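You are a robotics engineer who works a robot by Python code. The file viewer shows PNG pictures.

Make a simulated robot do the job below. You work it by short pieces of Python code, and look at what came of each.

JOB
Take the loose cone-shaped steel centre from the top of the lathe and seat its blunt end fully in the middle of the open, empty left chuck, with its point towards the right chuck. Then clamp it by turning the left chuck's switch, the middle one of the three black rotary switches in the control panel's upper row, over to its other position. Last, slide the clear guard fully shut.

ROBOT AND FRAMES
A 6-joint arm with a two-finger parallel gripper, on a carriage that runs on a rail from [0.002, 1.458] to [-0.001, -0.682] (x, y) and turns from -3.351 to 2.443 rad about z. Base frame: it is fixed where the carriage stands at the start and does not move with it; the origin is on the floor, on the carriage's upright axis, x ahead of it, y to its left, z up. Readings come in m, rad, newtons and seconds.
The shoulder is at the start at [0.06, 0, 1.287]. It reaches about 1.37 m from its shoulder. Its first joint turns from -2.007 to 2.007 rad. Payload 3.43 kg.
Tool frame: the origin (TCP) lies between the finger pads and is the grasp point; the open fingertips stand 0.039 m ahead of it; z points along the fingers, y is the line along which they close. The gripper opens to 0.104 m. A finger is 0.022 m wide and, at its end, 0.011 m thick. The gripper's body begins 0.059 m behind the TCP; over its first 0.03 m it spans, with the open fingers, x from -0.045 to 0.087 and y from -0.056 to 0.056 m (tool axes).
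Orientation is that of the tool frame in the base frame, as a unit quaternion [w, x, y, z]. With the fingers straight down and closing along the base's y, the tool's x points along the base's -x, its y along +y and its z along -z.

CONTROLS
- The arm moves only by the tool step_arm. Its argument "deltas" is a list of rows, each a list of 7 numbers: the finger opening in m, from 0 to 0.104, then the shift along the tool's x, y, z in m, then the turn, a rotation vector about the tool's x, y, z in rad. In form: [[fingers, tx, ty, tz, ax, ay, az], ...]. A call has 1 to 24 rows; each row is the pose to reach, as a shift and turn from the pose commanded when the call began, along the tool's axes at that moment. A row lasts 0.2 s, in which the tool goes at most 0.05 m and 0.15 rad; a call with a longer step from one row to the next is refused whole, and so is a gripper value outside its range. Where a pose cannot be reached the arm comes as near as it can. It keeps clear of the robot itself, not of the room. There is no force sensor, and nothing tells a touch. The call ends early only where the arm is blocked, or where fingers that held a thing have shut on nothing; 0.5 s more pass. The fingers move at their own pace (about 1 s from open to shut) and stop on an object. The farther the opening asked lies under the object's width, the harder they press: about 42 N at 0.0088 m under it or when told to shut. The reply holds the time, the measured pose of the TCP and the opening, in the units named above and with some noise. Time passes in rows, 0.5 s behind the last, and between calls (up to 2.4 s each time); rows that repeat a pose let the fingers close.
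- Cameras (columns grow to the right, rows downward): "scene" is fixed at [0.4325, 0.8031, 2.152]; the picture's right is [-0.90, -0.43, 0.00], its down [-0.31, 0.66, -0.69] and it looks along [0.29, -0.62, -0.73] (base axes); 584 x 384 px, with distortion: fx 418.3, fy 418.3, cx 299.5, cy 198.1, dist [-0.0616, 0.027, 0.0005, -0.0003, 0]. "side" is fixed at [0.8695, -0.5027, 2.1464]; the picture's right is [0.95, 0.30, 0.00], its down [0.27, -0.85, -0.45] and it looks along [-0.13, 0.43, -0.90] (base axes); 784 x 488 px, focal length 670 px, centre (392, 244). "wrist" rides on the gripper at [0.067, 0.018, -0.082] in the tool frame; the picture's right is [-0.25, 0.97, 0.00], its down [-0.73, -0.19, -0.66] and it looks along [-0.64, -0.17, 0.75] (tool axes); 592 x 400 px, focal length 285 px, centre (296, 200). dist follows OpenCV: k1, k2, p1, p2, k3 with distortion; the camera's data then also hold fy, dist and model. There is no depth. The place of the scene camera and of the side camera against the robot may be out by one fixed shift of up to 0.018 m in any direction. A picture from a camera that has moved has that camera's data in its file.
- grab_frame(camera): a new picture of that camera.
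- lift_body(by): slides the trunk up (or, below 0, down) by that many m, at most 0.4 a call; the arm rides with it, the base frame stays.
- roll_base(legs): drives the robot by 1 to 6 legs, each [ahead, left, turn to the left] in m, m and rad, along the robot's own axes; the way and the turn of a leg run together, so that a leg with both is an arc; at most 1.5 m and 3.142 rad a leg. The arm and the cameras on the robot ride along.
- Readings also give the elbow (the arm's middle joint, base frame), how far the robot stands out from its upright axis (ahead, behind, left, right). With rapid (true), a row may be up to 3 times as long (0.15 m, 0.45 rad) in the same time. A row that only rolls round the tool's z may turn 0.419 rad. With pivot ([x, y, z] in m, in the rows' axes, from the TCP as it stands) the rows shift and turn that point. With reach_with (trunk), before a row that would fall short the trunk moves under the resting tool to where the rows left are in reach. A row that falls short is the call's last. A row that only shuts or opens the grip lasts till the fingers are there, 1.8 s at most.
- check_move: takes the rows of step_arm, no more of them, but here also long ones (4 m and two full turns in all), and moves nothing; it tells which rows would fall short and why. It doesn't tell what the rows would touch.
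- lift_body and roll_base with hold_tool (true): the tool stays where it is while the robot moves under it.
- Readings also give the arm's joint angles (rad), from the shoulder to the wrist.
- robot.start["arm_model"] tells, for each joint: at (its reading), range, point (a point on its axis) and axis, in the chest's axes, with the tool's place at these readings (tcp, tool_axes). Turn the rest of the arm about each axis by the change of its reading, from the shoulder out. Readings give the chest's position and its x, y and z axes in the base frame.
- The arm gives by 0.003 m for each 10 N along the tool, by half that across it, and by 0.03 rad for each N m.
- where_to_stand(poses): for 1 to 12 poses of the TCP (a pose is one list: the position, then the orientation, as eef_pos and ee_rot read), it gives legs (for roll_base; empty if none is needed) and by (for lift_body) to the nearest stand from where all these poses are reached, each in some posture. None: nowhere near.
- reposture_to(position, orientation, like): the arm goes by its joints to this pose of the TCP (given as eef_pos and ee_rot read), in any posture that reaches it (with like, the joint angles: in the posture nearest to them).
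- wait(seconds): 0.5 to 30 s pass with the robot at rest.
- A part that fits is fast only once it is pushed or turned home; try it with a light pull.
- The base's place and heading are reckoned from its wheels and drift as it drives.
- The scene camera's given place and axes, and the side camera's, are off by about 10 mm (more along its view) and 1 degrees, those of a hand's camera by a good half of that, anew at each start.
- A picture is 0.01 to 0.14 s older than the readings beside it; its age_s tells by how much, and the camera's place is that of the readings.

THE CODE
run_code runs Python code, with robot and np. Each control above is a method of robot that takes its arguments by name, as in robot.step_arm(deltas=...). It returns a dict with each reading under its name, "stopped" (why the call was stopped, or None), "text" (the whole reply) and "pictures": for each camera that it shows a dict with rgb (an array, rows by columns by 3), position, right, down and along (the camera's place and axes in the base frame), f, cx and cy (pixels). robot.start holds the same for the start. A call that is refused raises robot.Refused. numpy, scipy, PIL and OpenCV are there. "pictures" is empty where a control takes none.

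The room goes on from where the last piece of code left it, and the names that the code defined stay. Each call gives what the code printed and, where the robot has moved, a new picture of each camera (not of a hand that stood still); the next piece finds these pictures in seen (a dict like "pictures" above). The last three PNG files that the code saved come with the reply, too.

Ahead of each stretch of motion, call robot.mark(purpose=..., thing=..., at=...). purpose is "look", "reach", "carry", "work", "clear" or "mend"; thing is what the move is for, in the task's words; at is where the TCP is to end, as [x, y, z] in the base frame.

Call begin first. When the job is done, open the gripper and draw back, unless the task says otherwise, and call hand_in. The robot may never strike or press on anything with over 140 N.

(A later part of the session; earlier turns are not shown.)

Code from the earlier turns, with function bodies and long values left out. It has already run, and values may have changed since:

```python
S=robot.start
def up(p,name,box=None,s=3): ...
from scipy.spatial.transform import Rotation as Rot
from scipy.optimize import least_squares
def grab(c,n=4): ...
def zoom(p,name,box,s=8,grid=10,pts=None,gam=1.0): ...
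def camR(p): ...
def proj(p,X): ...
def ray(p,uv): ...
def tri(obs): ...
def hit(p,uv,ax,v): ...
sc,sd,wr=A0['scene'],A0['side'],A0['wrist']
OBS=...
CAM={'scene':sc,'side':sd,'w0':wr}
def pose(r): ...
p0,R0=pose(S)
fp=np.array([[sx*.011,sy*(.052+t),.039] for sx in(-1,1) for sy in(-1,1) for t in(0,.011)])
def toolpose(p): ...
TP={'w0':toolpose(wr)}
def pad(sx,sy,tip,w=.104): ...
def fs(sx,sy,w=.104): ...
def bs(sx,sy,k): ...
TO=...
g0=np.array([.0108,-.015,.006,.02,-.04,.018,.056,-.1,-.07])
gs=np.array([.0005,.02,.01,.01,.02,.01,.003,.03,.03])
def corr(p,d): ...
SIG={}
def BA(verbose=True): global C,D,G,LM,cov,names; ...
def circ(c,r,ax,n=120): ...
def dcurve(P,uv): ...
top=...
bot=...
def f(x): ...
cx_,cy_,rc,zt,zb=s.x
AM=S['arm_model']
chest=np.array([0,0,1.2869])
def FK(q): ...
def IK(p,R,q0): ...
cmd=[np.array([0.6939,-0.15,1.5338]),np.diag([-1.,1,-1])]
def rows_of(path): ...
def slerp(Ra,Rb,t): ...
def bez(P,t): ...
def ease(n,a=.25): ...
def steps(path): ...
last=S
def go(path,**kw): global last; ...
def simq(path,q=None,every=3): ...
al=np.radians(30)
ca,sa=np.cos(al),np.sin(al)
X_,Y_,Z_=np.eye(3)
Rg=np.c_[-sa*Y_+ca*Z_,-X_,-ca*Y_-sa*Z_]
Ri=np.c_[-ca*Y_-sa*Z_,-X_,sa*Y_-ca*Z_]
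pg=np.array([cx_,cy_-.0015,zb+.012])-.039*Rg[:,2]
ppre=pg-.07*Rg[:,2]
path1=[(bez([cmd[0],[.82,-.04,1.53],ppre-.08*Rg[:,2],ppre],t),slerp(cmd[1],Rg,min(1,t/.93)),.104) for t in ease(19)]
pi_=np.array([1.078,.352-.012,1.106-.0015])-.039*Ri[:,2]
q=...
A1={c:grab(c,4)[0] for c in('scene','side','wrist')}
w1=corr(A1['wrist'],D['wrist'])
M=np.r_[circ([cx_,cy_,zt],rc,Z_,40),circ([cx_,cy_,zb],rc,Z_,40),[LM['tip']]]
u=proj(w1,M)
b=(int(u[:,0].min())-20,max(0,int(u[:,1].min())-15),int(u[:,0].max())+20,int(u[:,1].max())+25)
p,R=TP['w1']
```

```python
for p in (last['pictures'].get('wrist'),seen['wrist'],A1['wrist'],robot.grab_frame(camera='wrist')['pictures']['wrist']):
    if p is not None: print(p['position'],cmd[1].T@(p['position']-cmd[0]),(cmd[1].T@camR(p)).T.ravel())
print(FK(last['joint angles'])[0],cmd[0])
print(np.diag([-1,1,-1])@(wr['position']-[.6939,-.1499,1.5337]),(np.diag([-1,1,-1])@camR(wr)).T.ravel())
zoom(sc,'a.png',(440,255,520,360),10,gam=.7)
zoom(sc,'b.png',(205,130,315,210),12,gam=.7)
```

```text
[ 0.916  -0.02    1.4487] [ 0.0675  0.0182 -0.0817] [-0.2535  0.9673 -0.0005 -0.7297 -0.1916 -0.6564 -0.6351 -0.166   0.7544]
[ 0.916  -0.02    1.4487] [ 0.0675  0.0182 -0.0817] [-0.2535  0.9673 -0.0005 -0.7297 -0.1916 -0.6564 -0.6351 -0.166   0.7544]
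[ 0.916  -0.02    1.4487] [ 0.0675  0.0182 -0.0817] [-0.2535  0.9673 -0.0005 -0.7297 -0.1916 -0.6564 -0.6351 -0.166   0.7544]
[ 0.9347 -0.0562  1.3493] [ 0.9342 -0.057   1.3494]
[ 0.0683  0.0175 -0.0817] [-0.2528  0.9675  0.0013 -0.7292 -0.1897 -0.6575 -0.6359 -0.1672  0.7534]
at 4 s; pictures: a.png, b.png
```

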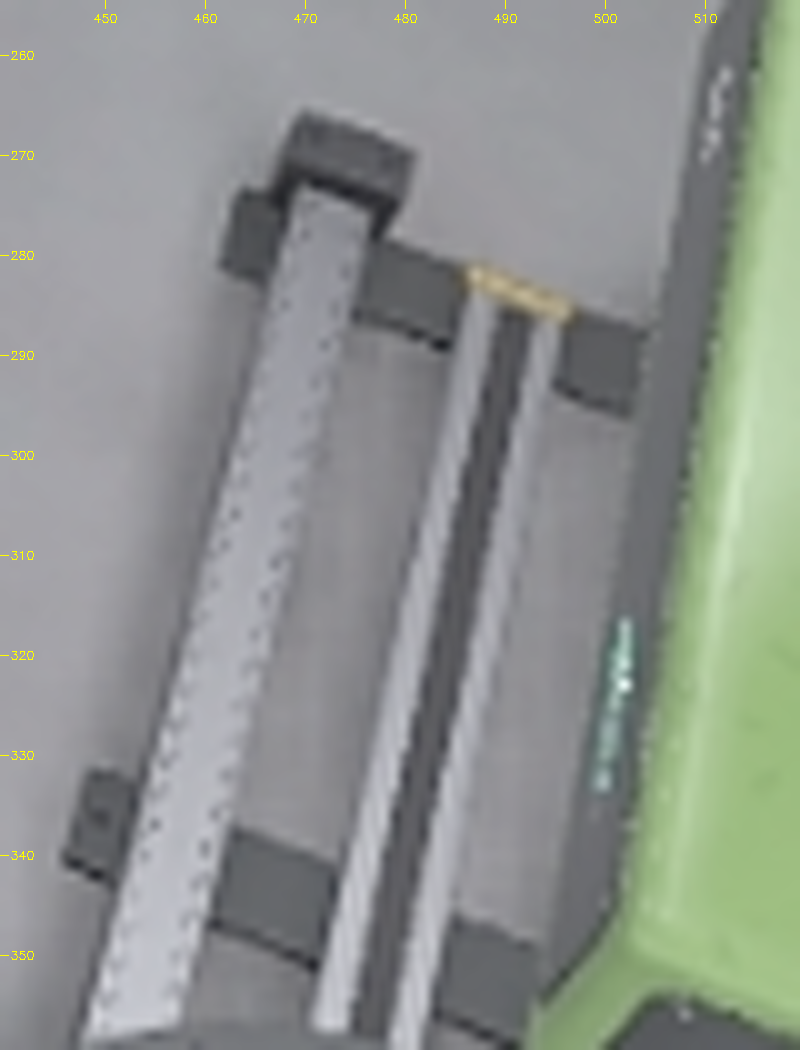

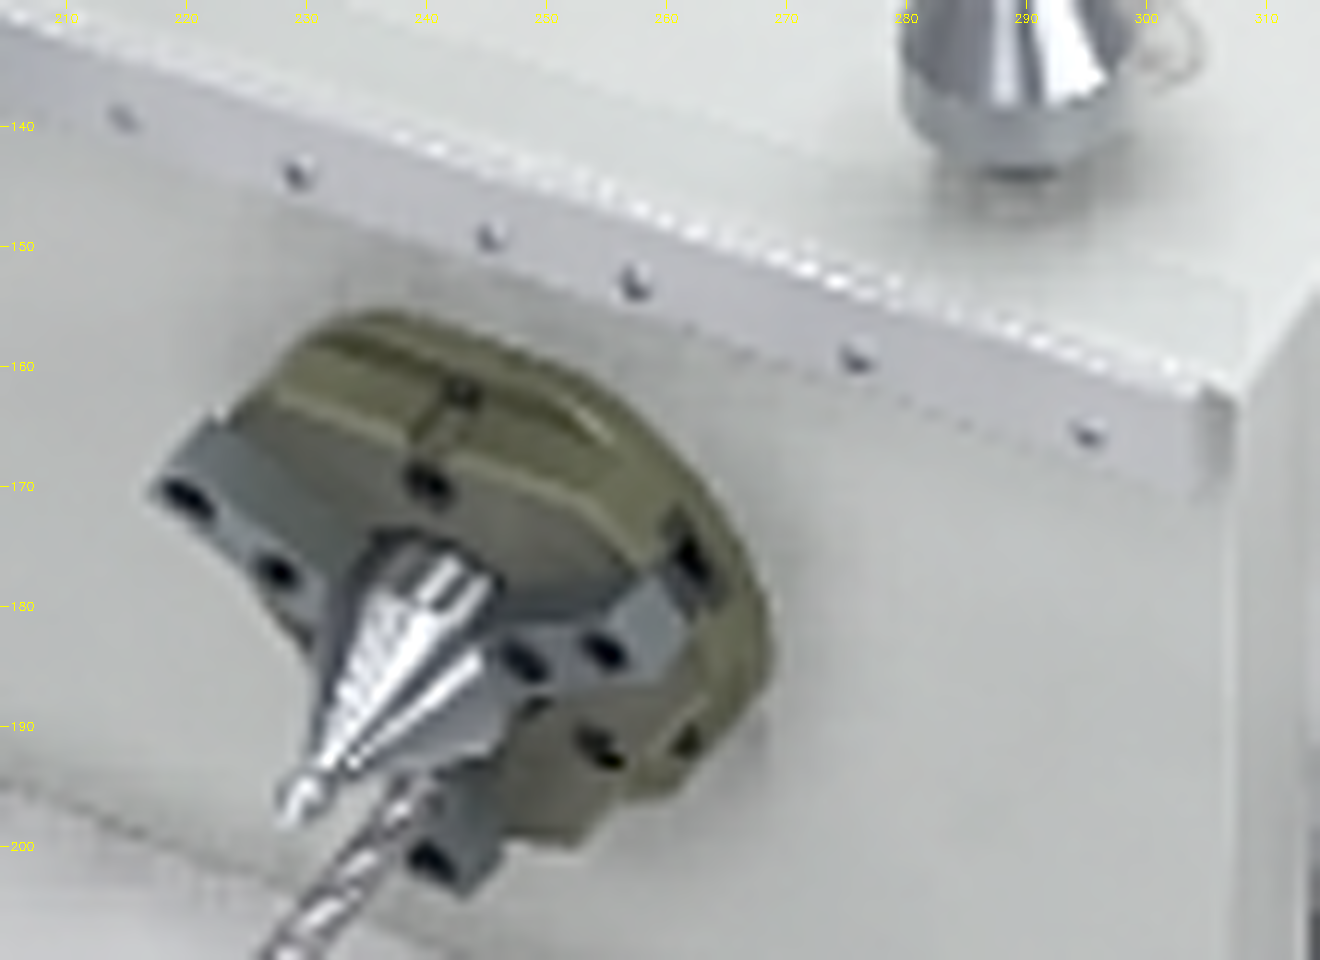

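```python
OBS.update({'rv1':{'scene':(295.2,165.6),'w1':(390,195.2)},'rv2':{'scene':(275.8,159.3),'w1':(298.8,212.3)},'rv3':{'scene':(257.5,153.1),'w1':(216.3,228.1)},'rv5':{'scene':(229.3,144),'w1':(48.7,259.7)},
'yel':{'scene':(491.5,283.8),'w1':(509.2,94.4)},'slp':{'scene':(461.2,281),'w1':(475.7,111.2)},
'tsl':{'scene':(261.8,176.2),'w1':(271,253.3)},'trc':{'scene':(299.3,245.3),'w1':(403.5,280.7),'w0':(360.5,54)},
'rj':{'w1':(285.8,290.4),'w0':(389,166.3)},'rj2':{'w1':(269.8,293),'w0':(391.3,176.4)}})
SIG['trc']=1.0
TO+=[('side','w1',lambda g:np.array([0,.0572,.039]),(505.2,254.6),.6),('side','w1',lambda g:np.array([0,-.0572,.039]),(592.2,278.4),.8)]
BA(False)
top['w1']=[(238.2,93),(240.5,103),(248.8,114.5),(260,121.2),(277,124),(293,121.8),(314,111.8),(320.6,106.8),(328,98.5),(336.4,78),(336.2,68),(333,59)]
bot['w1']=[(260,131.3),(270,137.6),(283,141),(300,139.5),(318,131.5),(331,119.5),(337,107)]
s=least_squares(f,[.934,-.15,.031,1.304,1.283],x_scale=.01);print(s.x,np.round(s.fun,1))
cx_,cy_,rc,zt,zb=s.x
print({k:LM[k] for k in('tip','rtip','bore','jNi','jFi','jTi','hc')})
pg=np.array([cx_,cy_-.0015,zb+.012])-.039*Rg[:,2]; pm=pg-.036*Rg[:,2]
assert np.abs(s.x-[.9342,-.1499,.0313,1.304,1.283]).max()<.002
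robot.mark(purpose='reach',thing='cone-shaped steel centre',at=pg.tolist())
go([(bez([cmd[0],pm],t),Rg,.074) for t in(.3,.7,1)])
A2={c:grab(c,4)[0] for c in('side','wrist')}
w2=corr(A2['wrist'],D['wrist']);p,R=toolpose(A2['wrist'])
def padpts(p,R,w,dz=0): return np.array([p+R@(pad(sx,sy,t,w)(G)+[0,0,dz]) for sy in(-1,1) for t in(1,0) for sx in(1,-1)])
M=np.r_[circ([cx_,cy_,zt],rc,Z_,40),circ([cx_,cy_,zb],rc,Z_,40),[LM['tip']],padpts(p,R,last['width'])]
zoom(w2,'a.png',(100,0,500,340),4,20,pts=proj(w2,M))
zoom(A2['side'],'b.png',(480,150,640,350),7,pts=proj(C['side'],M))
```

```text
cost 34.84571192223236 101 {'scene': array([ 0.0041,  0.0098,  0.0213,  0.0018, -0.0122, -0.0022]), 'side': array([-0.016 , -0.0011,  0.0182,  0.0004, -0.0057,  0.0017]), 'wrist': array([ 0.0035,  0.0009,  0.0035, -0.0031,  0.0025,  0.005 ])} 
sd wrist [0.0003 0.0005 0.0005 0.0021 0.0022 0.0024] 
G [ 0.0103 -0.0289  0.0058  0.0141 -0.0487  0.0147  0.0564 -0.1041 -0.0799]
[ 0.9338 -0.1491  0.0315  1.3041  1.2837] [0.6 0.2 0.2 0.6 0.8 1.3 1.7 0.6 0.5 0.6 0.3 0.2 0.1 1.3 0.9 0.1 0.1 0.1
 0.1 0.3 0.2 1.1 0.8 0.4 0.3 0.6 0.2 0.2 0.5 0.6 0.3 0.2 0.1 0.4 0.5 0.3
 0.1 0.4 0.5 0.1 0.1 0.2 0.6 1.  1.8 1.3 0.2 0.  0.7 0.4 1.  0.7 0.7 0.
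 0.1 0.4 0.4 0.4 0.7 0. ]
{'tip': array([ 0.9324, -0.1504,  1.3745]), 'rtip': array([1.0745, 0.035 , 1.1126]), 'bore': array([1.0772, 0.3478, 1.1098]), 'jNi': array([1.0299, 0.3251, 1.0849]), 'jFi': array([1.1222, 0.3248, 1.0827]), 'jTi': array([1.0776, 0.325 , 1.1641]), 'hc': array([ 1.2331, -0.5674,  1.263 ])}
t: 5.1
eef_pos: [0.934, -0.0857, 1.3349]
ee_rot: [-0.354, -0.612, 0.613, -0.353]
width: 0.0741
joint angles: [-0.113, 0.796, 0.0, 1.571, -1.115, 1.279, -0.813]
elbow: [0.5813, 0.0578, 1.7366]
joints allow a turn about the tool's z of: [3.665, -2.094]
trunk travel left (down, up): [-0.902, 0.088]
robot x, y, heading: [-0.0047, 0.0006, 0.001]
stands out: [1.001, 0.303, 1.689, 0.912]
chest position: [0.0009, -0.0002, 1.2868]
chest axes: [[1.0, 0.0, 0.0], [0.0, 1.0, 0.0001], [0.0, -0.0001, 1.0]]
stopped None err mm [ 0.1848 -0.0468  1.7388] rot [ 0.0003  0.0005 -0.0019]
at 5 s; pictures: scene, wrist, side, a.png, b.png
```

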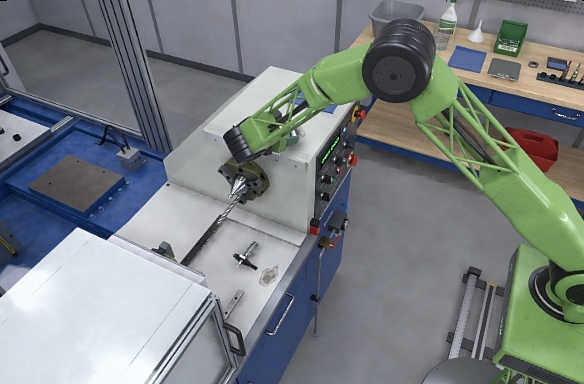

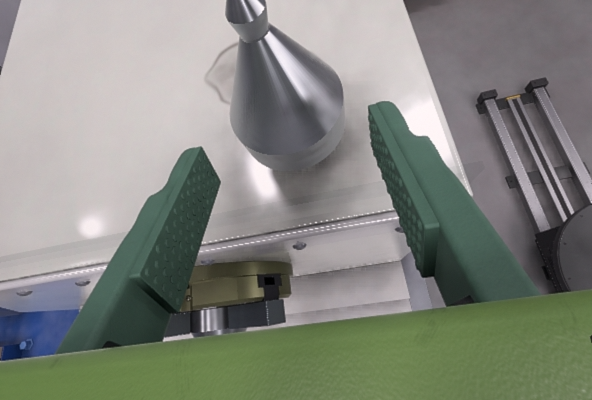

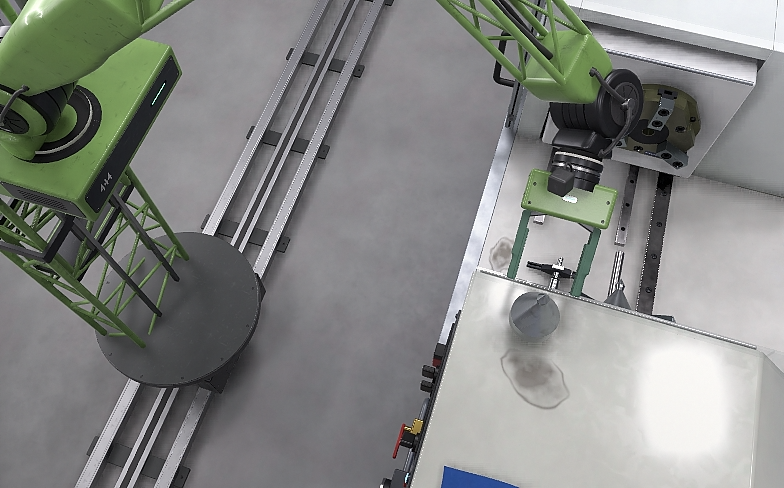

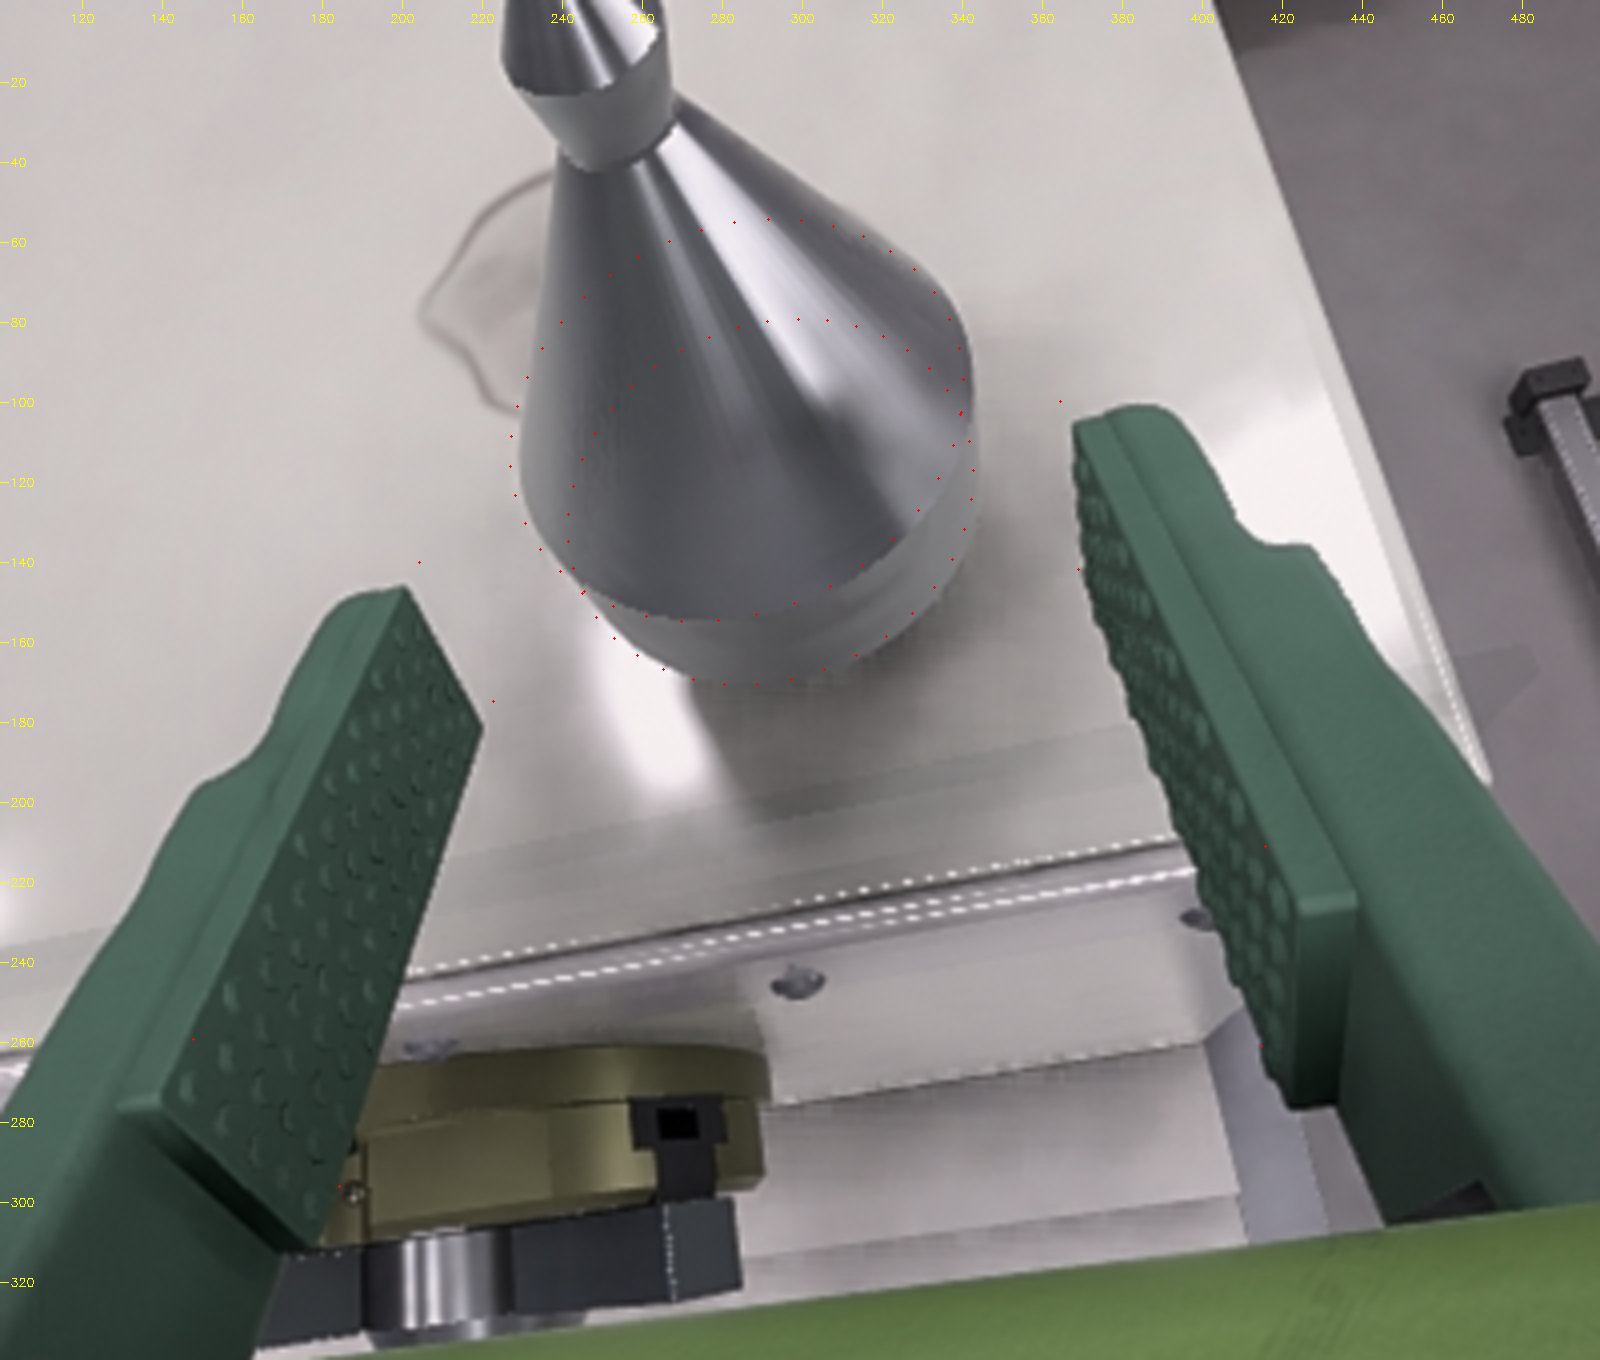

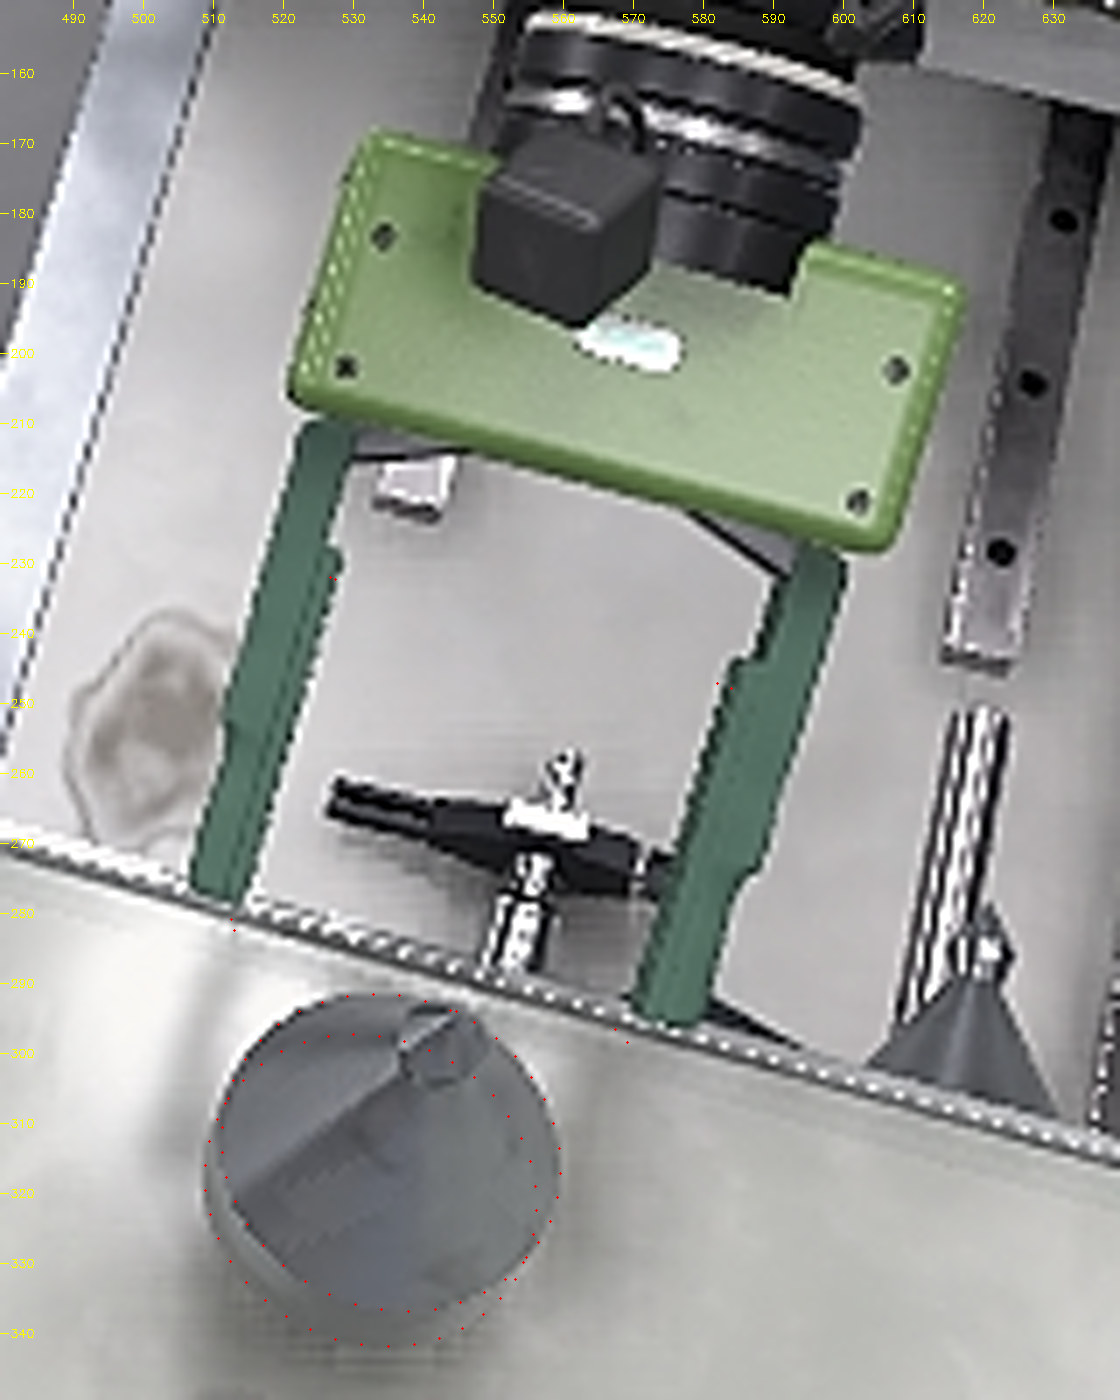

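```python
for k in names:
    e={c:tuple(np.round(proj(C[c],LM[k])[0]-uv,1).tolist()) for c,uv in OBS[k].items()}
    if max(np.abs(list(e.values())).ravel())>.7: print(k,LM[k],e)
zoom(A2['wrist'],'a.png',(185,0,395,195),7)
zoom(A2['wrist'],'b.png',(120,210,450,340),5,gam=.7)
zoom(A2['wrist'],'c.png',(460,60,592,220),7,gam=.7)
```

```text
rv5 [ 1.1094 -0.0669  1.2933] {'scene': (-0.4, -8.5), 'w1': (0.2, 0.1)}
at 5 s; pictures: a.png, b.png, c.png
```

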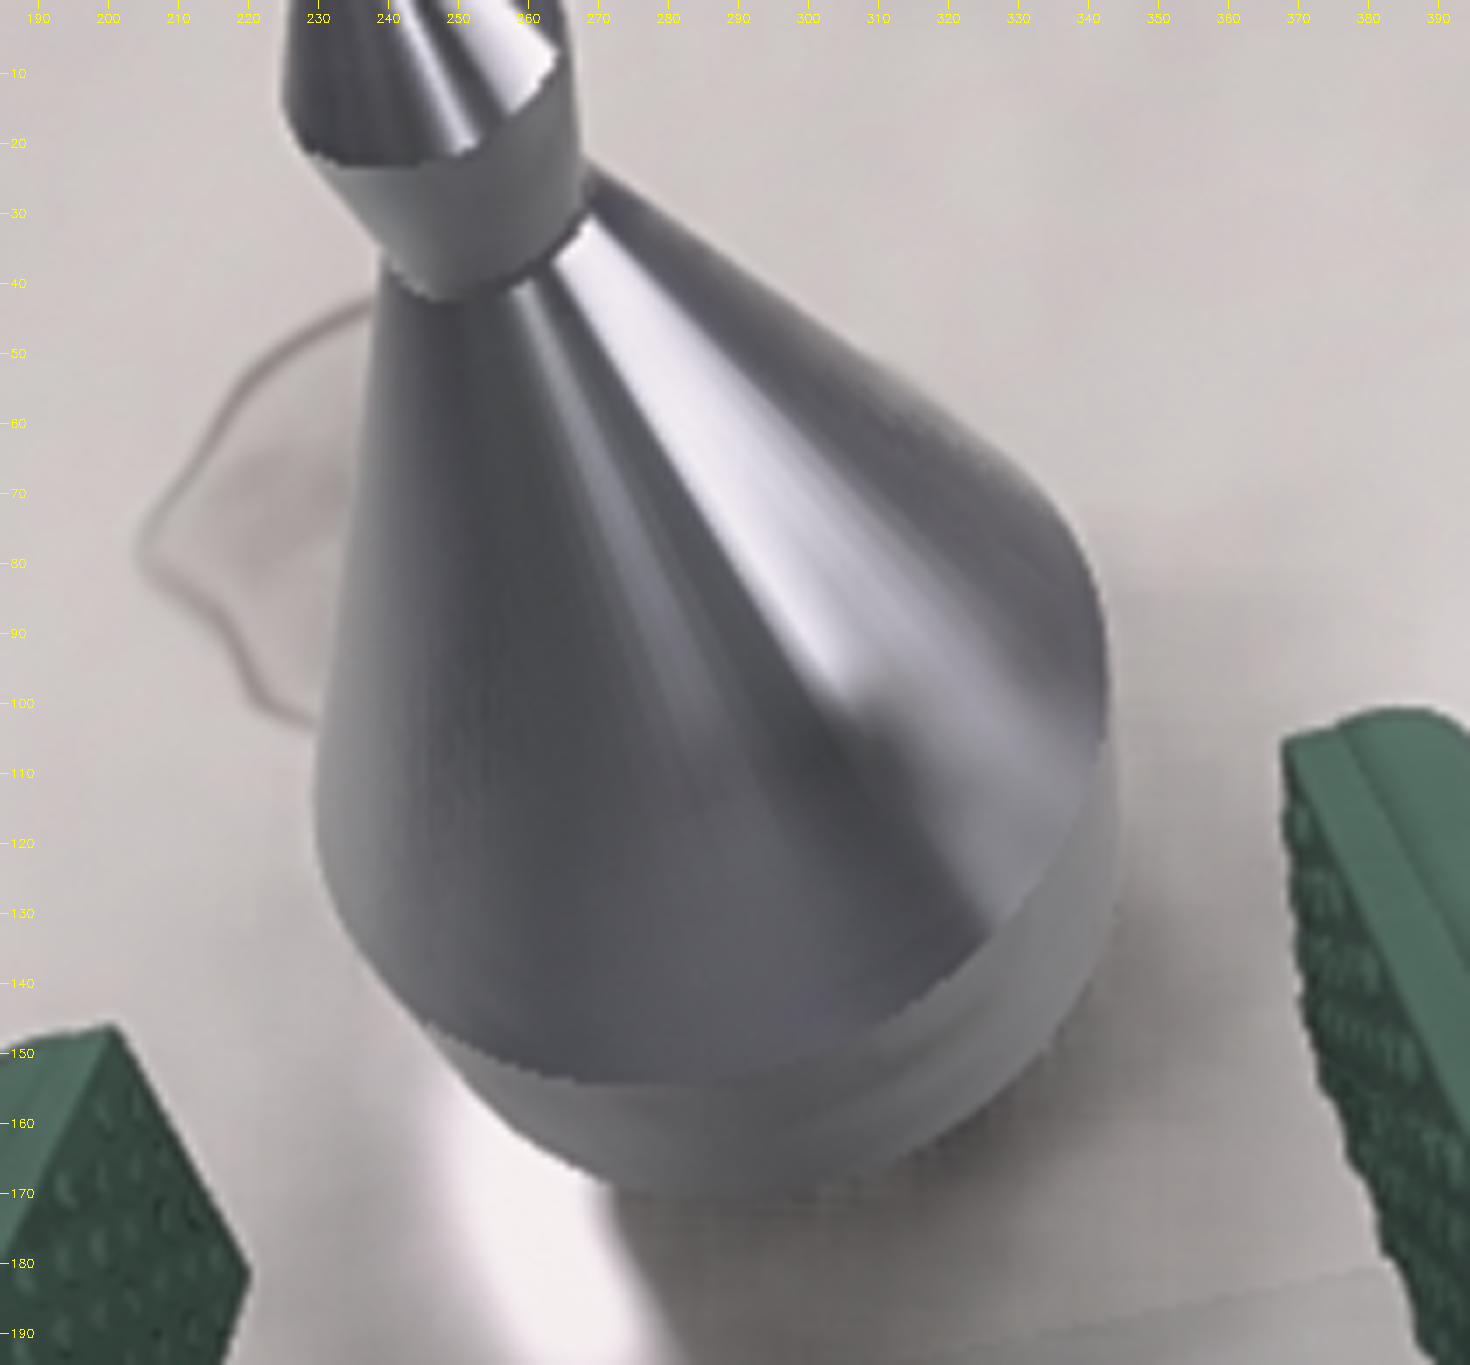

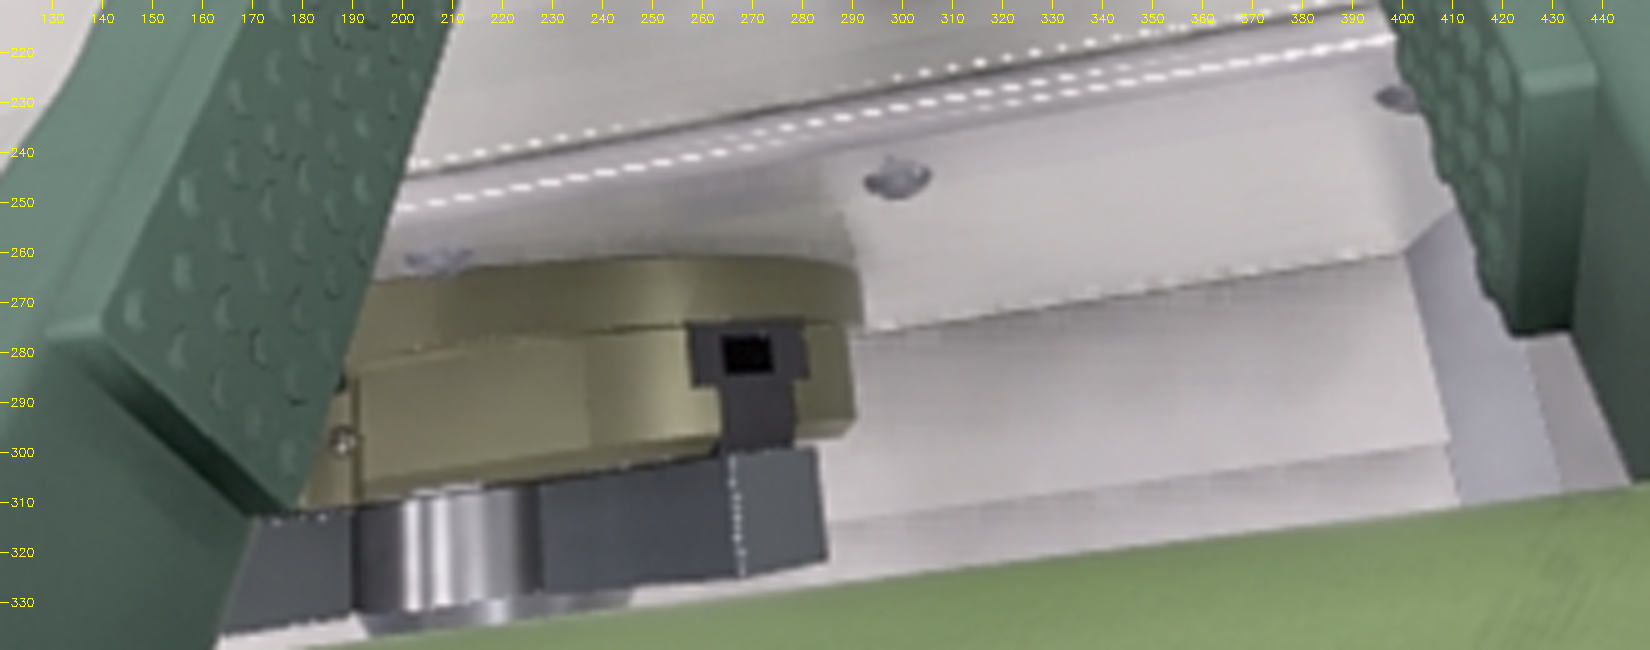

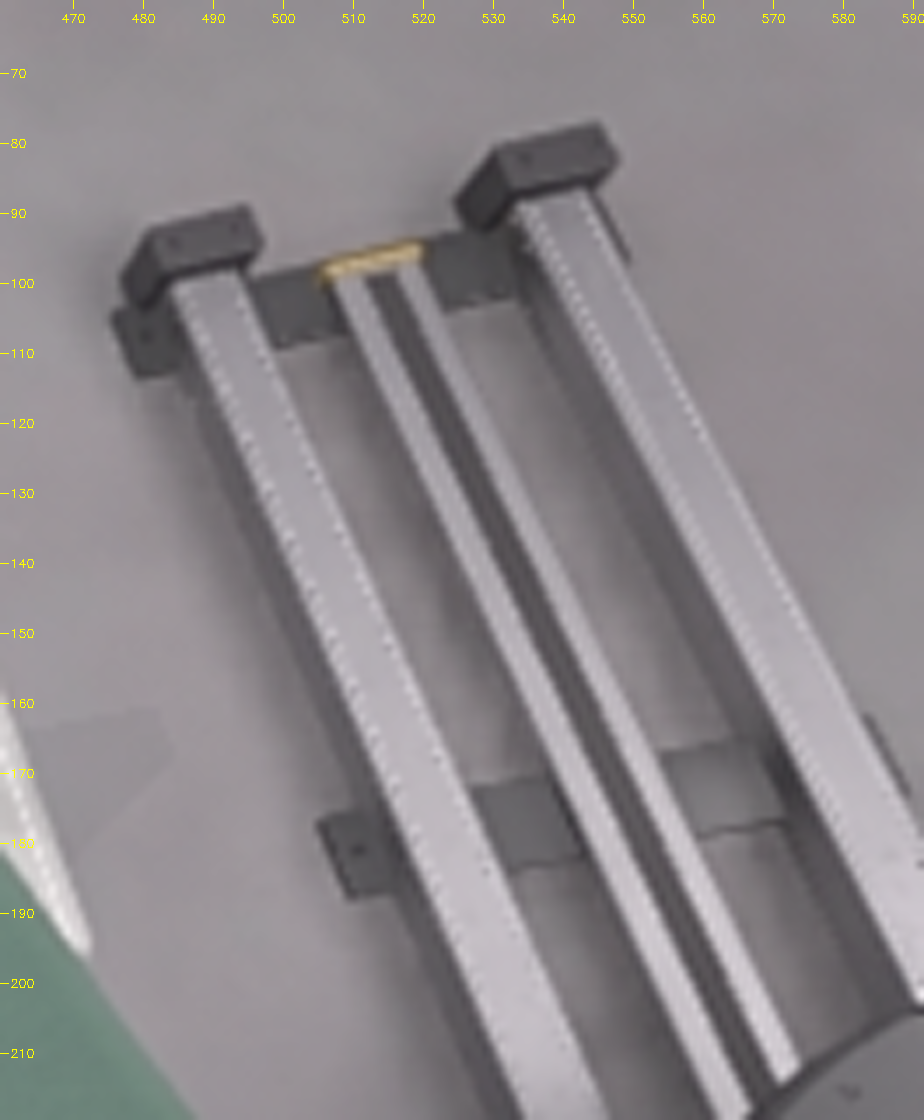

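```python
tm=np.array([.0674,.018,-.0818]); Rm=Rot.from_matrix(np.array([np.diag([-1,1,-1])@camR(wr),Rg.T@camR(A1['wrist']),Rg.T@camR(A2['wrist'])])).mean().as_matrix()
def avgpose(l): return np.mean([a[0] for a in l],0),Rot.from_matrix(np.array([a[1] for a in l])).mean().as_matrix()
CAM['w2']=A2['wrist']
TP={'w0':avgpose([toolpose(wr),(p0,R0),(np.array([.6939,-.1499,1.5337]),np.diag([-1.,1,-1]))]),
'w1':avgpose([toolpose(A1['wrist']),(np.array([0.9348,-0.0569,1.3487]),Rg),(ppre,Rg)]),
'w2':avgpose([toolpose(A2['wrist']),pose(last),(cmd[0],cmd[1])])}
print(toolpose(A2['wrist'])[0]-cmd[0])
OBS['rv5']['scene']=(214.6,139.2)
for k,uv in dict(rv2=(299,245.3),rv3=(207,261.8),tsl=(269,280.5),rj=(285.4,321.2),rj2=(268,324.8),trc=(409.6,297.6),yel=(512.7,97),slp=(479.2,113.9)).items(): OBS[k]['w2']=uv
OBS['slp2']={'scene':(449.4,336.2),'w2':(510.8,181)}
top['w2']=[(229.3,113),(231,124),(236,134),(245.5,145.6),(259,152),(277,154.5),(296,152),(312,144.8),(326,133),(341.8,107),(342.8,95),(340.5,82),(335.5,73)]
bot['w2']=[(254,157),(262,163.5),(271,168),(316,163.5),(330,152.8)]
CIRC={'top':top,'bot':bot,'bulb':{'w2':[(224.8,14),(228.5,20.8),(237,23.3),(246,22.7),(252.5,20.5),(259,15.8),(264.3,8)],'w1':[(242.5,5.8),(250,7.3),(258.5,5.8),(266.5,1.3)],'w0':[(331.5,241.5),(342.4,241),(336.7,238.2)]},
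'neck':{'w2':[(241,39),(247,42.6),(255,41.3),(262,37.2),(267.5,30.5)],'w1':[(251.5,21),(257,24),(265,21.8),(272,15)]}}
PAR={'scene':(np.zeros(6),[.012,.012,.018,.015,.015,.015]),'side':(np.zeros(6),[.012,.012,.018,.015,.015,.015]),'wrist':(np.zeros(6),[.005,.005,.007,.008,.008,.008]),
'g':(np.r_[g0,.33,.0215,.047,-.095,-.07],np.r_[gs,.2,.002,.01,.02,.02]),'obj':(np.array([.934,-.15,1.304]),[.1]*3),'shape':(np.array([.0313,-.021,.0062,.058,.005,.05]),[.01]*6)}
def pad(sx,sy,tip,w=.104): return lambda g:np.array([sx*g[0],sy*w/2,(.039 if tip else g[1])-g[9]*(.104-w)/2])
for a,uv in[((1,-1,1),(201,145.6)),((-1,-1,1),(220.5,181.3)),((1,-1,0),(139.5,275)),((-1,-1,0),(177,312)),((1,1,1),(367.4,105.6)),((-1,1,1),(371.3,148.3)),((1,1,0),(423.5,226)),((-1,1,0),(421.5,276.5))]:
    TO.append(('w2','w2',pad(*a,.074),uv,1.2))
def ts(sy,k): return lambda g:np.array([g[10],sy*g[11],g[12+k]])
for k,l in{'w1':[(541.6,158.4),(536.4,177),(615.3,177),(609.8,195.7)],'w2':[(534.3,183.3),(529,202),(607.7,202.4),(602.2,221.1)]}.items():
    for a,uv in zip([(1,0),(1,1),(-1,0),(-1,1)],l): TO.append(('side',k,ts(*a),uv,.4))
def sdist(P,U):
    U=np.atleast_2d(U);A=P;d=np.roll(P,-1,0)-A;rel=U[:,None]-A[None];t=np.clip((rel*d).sum(2)/(d*d).sum(1),0,1);e=rel-t[...,None]*d;n=np.linalg.norm(e,axis=2);i=n.argmin(1);j=np.arange(len(U))
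    return n[j,i]*np.sign((e[j,i]*(U-P.mean(0))).sum(1))
def rings(c,ax,s,n=120): return {'top':circ(c,s[0],ax,n),'bot':circ(c+s[1]*ax,s[0],ax,n),'bulb':circ(c+s[3]*ax,s[2],ax,n),'neck':circ(c+s[5]*ax,s[4],ax,n)}
def ex_obj(V,C,T):
    Rr=rings(V['obj'],Z_,V['shape']); return np.concatenate([sdist(proj(C[c],Rr[k]),np.array(l))/.6 for k,o in CIRC.items() for c,l in o.items()])
EX=[ex_obj]; V={}; LM={}; PSIG={}
def wcam(p,R,d=None,base=None):
    q=dict(wr if base is None else base);q['position']=p+R@tm;q['right'],q['down'],q['along']=(R@Rm).T;return corr(q,V['wrist'] if d is None else d)
def BA(show=()):
    global V,C,T,LM,G,SD
    names=[k for k in OBS if len(OBS[k])>1]; B=dict(PAR)
    for k in TP: B['T'+k]=(np.zeros(6),PSIG.get(k,[.0004]*3+[.0012]*3))
    sl={};n=0
    for k,(a,b) in B.items(): sl[k]=slice(n,n+len(a));n+=len(a)
    m=np.concatenate([a for a,b in B.values()]);sg=np.concatenate([b for a,b in B.values()])
    def un(x):
        v={k:x[s] for k,s in sl.items()}
        t={k:(TP[k][0]+v['T'+k][:3],Rot.from_rotvec(v['T'+k][3:]).as_matrix()@TP[k][1]) for k in TP}
        c={k:(corr(p,v[k]) if k[0]!='w' else wcam(*t[k],v['wrist'],p)) for k,p in CAM.items()}
        return v,c,t
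    byc={c:[(i,OBS[k][c],SIG.get(k,.5)) for i,k in enumerate(names) if c in OBS[k]] for c in CAM}
    def res(x):
        v,c,t=un(x);L=x[n:].reshape(-1,3);r=[]
        for k,l in byc.items():
            if l: r.append(((proj(c[k],L[[a[0] for a in l]])-np.array([a[1] for a in l]))/np.array([a[2] for a in l])[:,None]).ravel())
        for k,j,f,uv,s in TO: r.append((proj(c[k],t[j][0]+t[j][1]@f(v['g']))[0]-uv)/s)
        for e in EX: r.append(e(v,c,t))
        r=np.concatenate(r); r=r*np.sqrt(2/(1+np.sqrt(1+r*r/4)))
        return np.r_[r,(x[:n]-m)/sg]
    x0=np.concatenate([V.get(k,a) for k,(a,b) in B.items()]); c0=un(x0)[1]
    x0=np.r_[x0,np.concatenate([LM[k] if k in LM else tri([(c0[c],uv) for c,uv in OBS[k].items()])[0] for k in names])]
    s=least_squares(res,x0,x_scale=.01,ftol=1e-5);x=s.x;sd_=np.sqrt(np.diag(np.linalg.inv(s.jac.T@s.jac)))
    V,C,T=un(x);G=V['g'];LM=dict(zip(names,x[n:].reshape(-1,3)));SD={k:sd_[q] for k,q in sl.items()}
    print('cost',s.cost,len(s.fun)-len(x))
    for k in B: print(k,V[k],'+-',SD[k] if k[0]!='T' and k not in('g','scene','side') else '')
    for i,k in enumerate(names):
        e={c:tuple(np.round(proj(C[c],LM[k])[0]-uv,1).tolist()) for c,uv in OBS[k].items()}
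        if k in show or np.abs(list(e.values())).max()>.9: print(k,LM[k],sd_[n+3*i:n+3*i+3],e)
BA(('tip','rtip','bore','jNi','jFi','jTi','hc','rv1','rv5'))
print([(c,np.round(proj(C[c],T[k][0]+T[k][1]@f_(G))[0]-uv,1).tolist()) for c,k,f_,uv,s in TO])
print(np.round(ex_obj(V,C,T)*.6,1))
```

```text
[-0.0015  0.0004  0.0011]
cost 34.882348960862785 251
scene [ 0.0048  0.0137  0.0198  0.0029 -0.0125 -0.0062] +- 
side [-0.0131 -0.0015  0.0149 -0.0014 -0.0093  0.0008] +- 
wrist [ 0.0036  0.0003  0.0038 -0.0021  0.0004  0.0019] +- [0.0002 0.0003 0.0004 0.0016 0.0015 0.0017]
g [ 0.0103 -0.0289  0.0059  0.0143 -0.0478  0.0149  0.0565 -0.1033 -0.079
  0.3608  0.0223  0.0469 -0.0922 -0.0678] +- 
obj [ 0.9342 -0.1502  1.3034] +- [0.0003 0.0004 0.0005]
shape [ 0.0315 -0.0207  0.0077  0.0548  0.0062  0.0456] +- [0.0001 0.0003 0.0002 0.0003 0.0003 0.0004]
Tw0 [ 0.0001  0.0001 -0.0001 -0.0004  0.0005  0.0001] +- 
Tw1 [-0.0003 -0.      0.0003  0.0002  0.0006 -0.0003] +- 
Tw2 [ 0.0003 -0.0001 -0.0002  0.0004 -0.0004  0.0002] +- 
tip [ 0.9335 -0.1502  1.3721] [0.0007 0.0006 0.0009] {'scene': (0.2, 0.1), 'w0': (-0.0, 0.0), 'side': (0.1, -0.0)}
rtip [1.0752 0.0356 1.1083] [0.0012 0.0011 0.0021] {'scene': (-0.3, -0.2), 'w0': (0.4, 0.1), 'side': (-0.3, 0.3)}
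bore [1.0771 0.3494 1.1054] [0.0019 0.0026 0.0032] {'side': (-0.0, 0.1), 'w0': (0.1, 0.0)}
jNi [1.0295 0.3264 1.0806] [0.0019 0.0026 0.0035] {'side': (0.0, -0.1), 'w0': (-0.1, -0.0)}
jFi [1.1223 0.3265 1.078 ] [0.002  0.0026 0.0034] {'side': (-0.0, 0.0), 'w0': (0.0, 0.0)}
jTi [1.0777 0.3266 1.16  ] [0.0018 0.0024 0.0028] {'side': (-0.0, 0.0), 'w0': (0.0, 0.0)}
hc [ 1.2371 -0.5698  1.2594] [0.0054 0.0048 0.0037] {'scene': (0.0, -0.1), 'w0': (0.0, -0.0)}
rv1 [ 0.8799 -0.0846  1.2344] [0.0006 0.001  0.0026] {'scene': (0.2, -0.1), 'w1': (-0.0, 0.0)}
rv5 [ 1.1894 -0.086   1.2324] [0.0033 0.0012 0.0026] {'scene': (0.1, 0.2), 'w1': (-0.0, -0.0)}
[('w0', [-0.6, -0.4]), ('w0', [-0.1, 0.2]), ('w0', [-0.8, -1.1]), ('w0', [-0.2, 0.4]), ('w0', [-0.1, -0.3]), ('w0', [-0.1, 0.2]), ('w0', [-0.3, 0.3]), ('w0', [0.1, -0.4]), ('scene', [-0.8, 0.1]), ('scene', [-0.5, -0.1]), ('side', [-0.0, -1.0]), ('side', [-0.1, -0.0]), ('side', [-0.1, -0.1]), ('scene', [0.1, 0.1]), ('scene', [0.1, 0.1]), ('side', [-0.0, -0.0]), ('side', [-0.1, 0.1]), ('side', [0.0, 0.1]), ('side', [0.1, -0.1]), ('scene', [0.2, 0.0]), ('scene', [0.2, -0.1]), ('scene', [0.0, -0.1]), ('scene', [0.0, 0.1]), ('side', [0.4, -0.3]), ('side', [-0.7, -0.4]), ('w2', [0.4, 0.4]), ('w2', [0.3, -0.1]), ('w2', [0.3, 0.1]), ('w2', [2.0, -0.6]), ('w2', [-0.6, -0.2]), ('w2', [-0.2, -0.2]), ('w2', [-0.2, 1.0]), ('w2', [-0.5, 0.6]), ('side', [-0.0, 0.1]), ('side', [-0.1, 0.1]), ('side', [-0.0, 0.2]), ('side', [-0.1, 0.3]), ('side', [0.0, -0.1]), ('side', [0.1, -0.3]), ('side', [0.0, -0.2]), ('side', [0.0, -0.2])]
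[ 0.3 -0.1  0.3  0.1  0.1 -0.3 -0.7 -0.  -0.1  0.4 -0.5 -0.4  0.1 -1.1
 -0.7  0.2  0.4 -0.  -0.1  0.1 -0.1 -0.3  0.   0.3  0.1  0.4  0.3  0.5
  0.6  0.5  0.  -0.2 -0.2  0.1  0.2  0.3  0.2 -0.1  0.3  0.  -0.6  0.4
 -0.  -0.2  0.3  0.2 -0.5  0.3 -0.1 -0.1 -0.3  0.2  0.3  0.1 -0.1 -0.
 -0.1 -0.8 -0.5  0.  -0.1  0.5 -0.2 -0.3 -0.  -0.1  0.  -0.1  0.1 -0.
  0.   0.3 -0.2 -0.3 -0.3 -0.1  0.2 -0.   0.2 -0.2 -0.9 -0.3  0.3  0.5
  0.4 -0.2 -0.4  0.1  0.7  0.  -0.2  0.1  0.2  0.8  0.1 -0.4 -0.4 -0.3
  0.6 -0.  -0.6]
at 5 s; pictures: none, as the robot has not moved
```

```python
ob=V['obj'].copy(); SH=V['shape'].copy()
tipz=lambda w:.039-G[9]*(.104-w)/2
pg=ob+[0,-.0017,SH[1]+.0118]-tipz(.061)*Rg[:,2]; print(pg)
robot.mark(purpose='reach',thing='cone-shaped steel centre',at=pg.tolist())
a=cmd[0].copy()
go([(bez([a,pg],t),Rg,.074) for t in(.25,.6,.88,1)]+[(pg,Rg,.068),(pg,Rg,0.0)])
def inhand(p,R,c,ax): return R.T@(c-p),R.T@ax
A3={c:grab(c,4)[0] for c in('side','wrist')}
TP3=avgpose([toolpose(A3['wrist']),pose(last),cmd])
w3=wcam(*TP3,base=A3['wrist'])
M=np.concatenate(list(rings(ob,Z_,SH,40).values())+[padpts(*TP3,last['width']),[LM['tip']]])
zoom(w3,'a.png',(185,0,395,230),6,10,pts=proj(w3,M))
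zoom(A3['side'],'b.png',(480,190,620,360),7,pts=proj(C['side'],M))
```

```text
[ 0.9342 -0.1248  1.3102]
t: 7.4
eef_pos: [0.9351, -0.1248, 1.31]
ee_rot: [0.356, 0.613, -0.612, 0.353]
width: 0.0638
joint angles: [-0.07, 0.815, 0.0, 1.59, -1.155, 1.237, -0.792]
elbow: [0.5916, 0.0369, 1.726]
joints allow a turn about the tool's z of: [3.665, -2.094]
trunk travel left (down, up): [-0.902, 0.088]
robot x, y, heading: [-0.0047, 0.0006, 0.001]
stands out: [1.003, 0.303, 1.689, 0.912]
chest position: [0.0008, -0.0001, 1.2868]
chest axes: [[1.0, 0.0, 0.0], [0.0, 1.0, 0.0], [0.0, 0.0, 1.0]]
stopped None err mm [ 0.8808  0.0404 -0.1916] rot [-0.0021  0.0044 -0.0009]
at 7 s; pictures: scene, wrist, side, a.png, b.png
```

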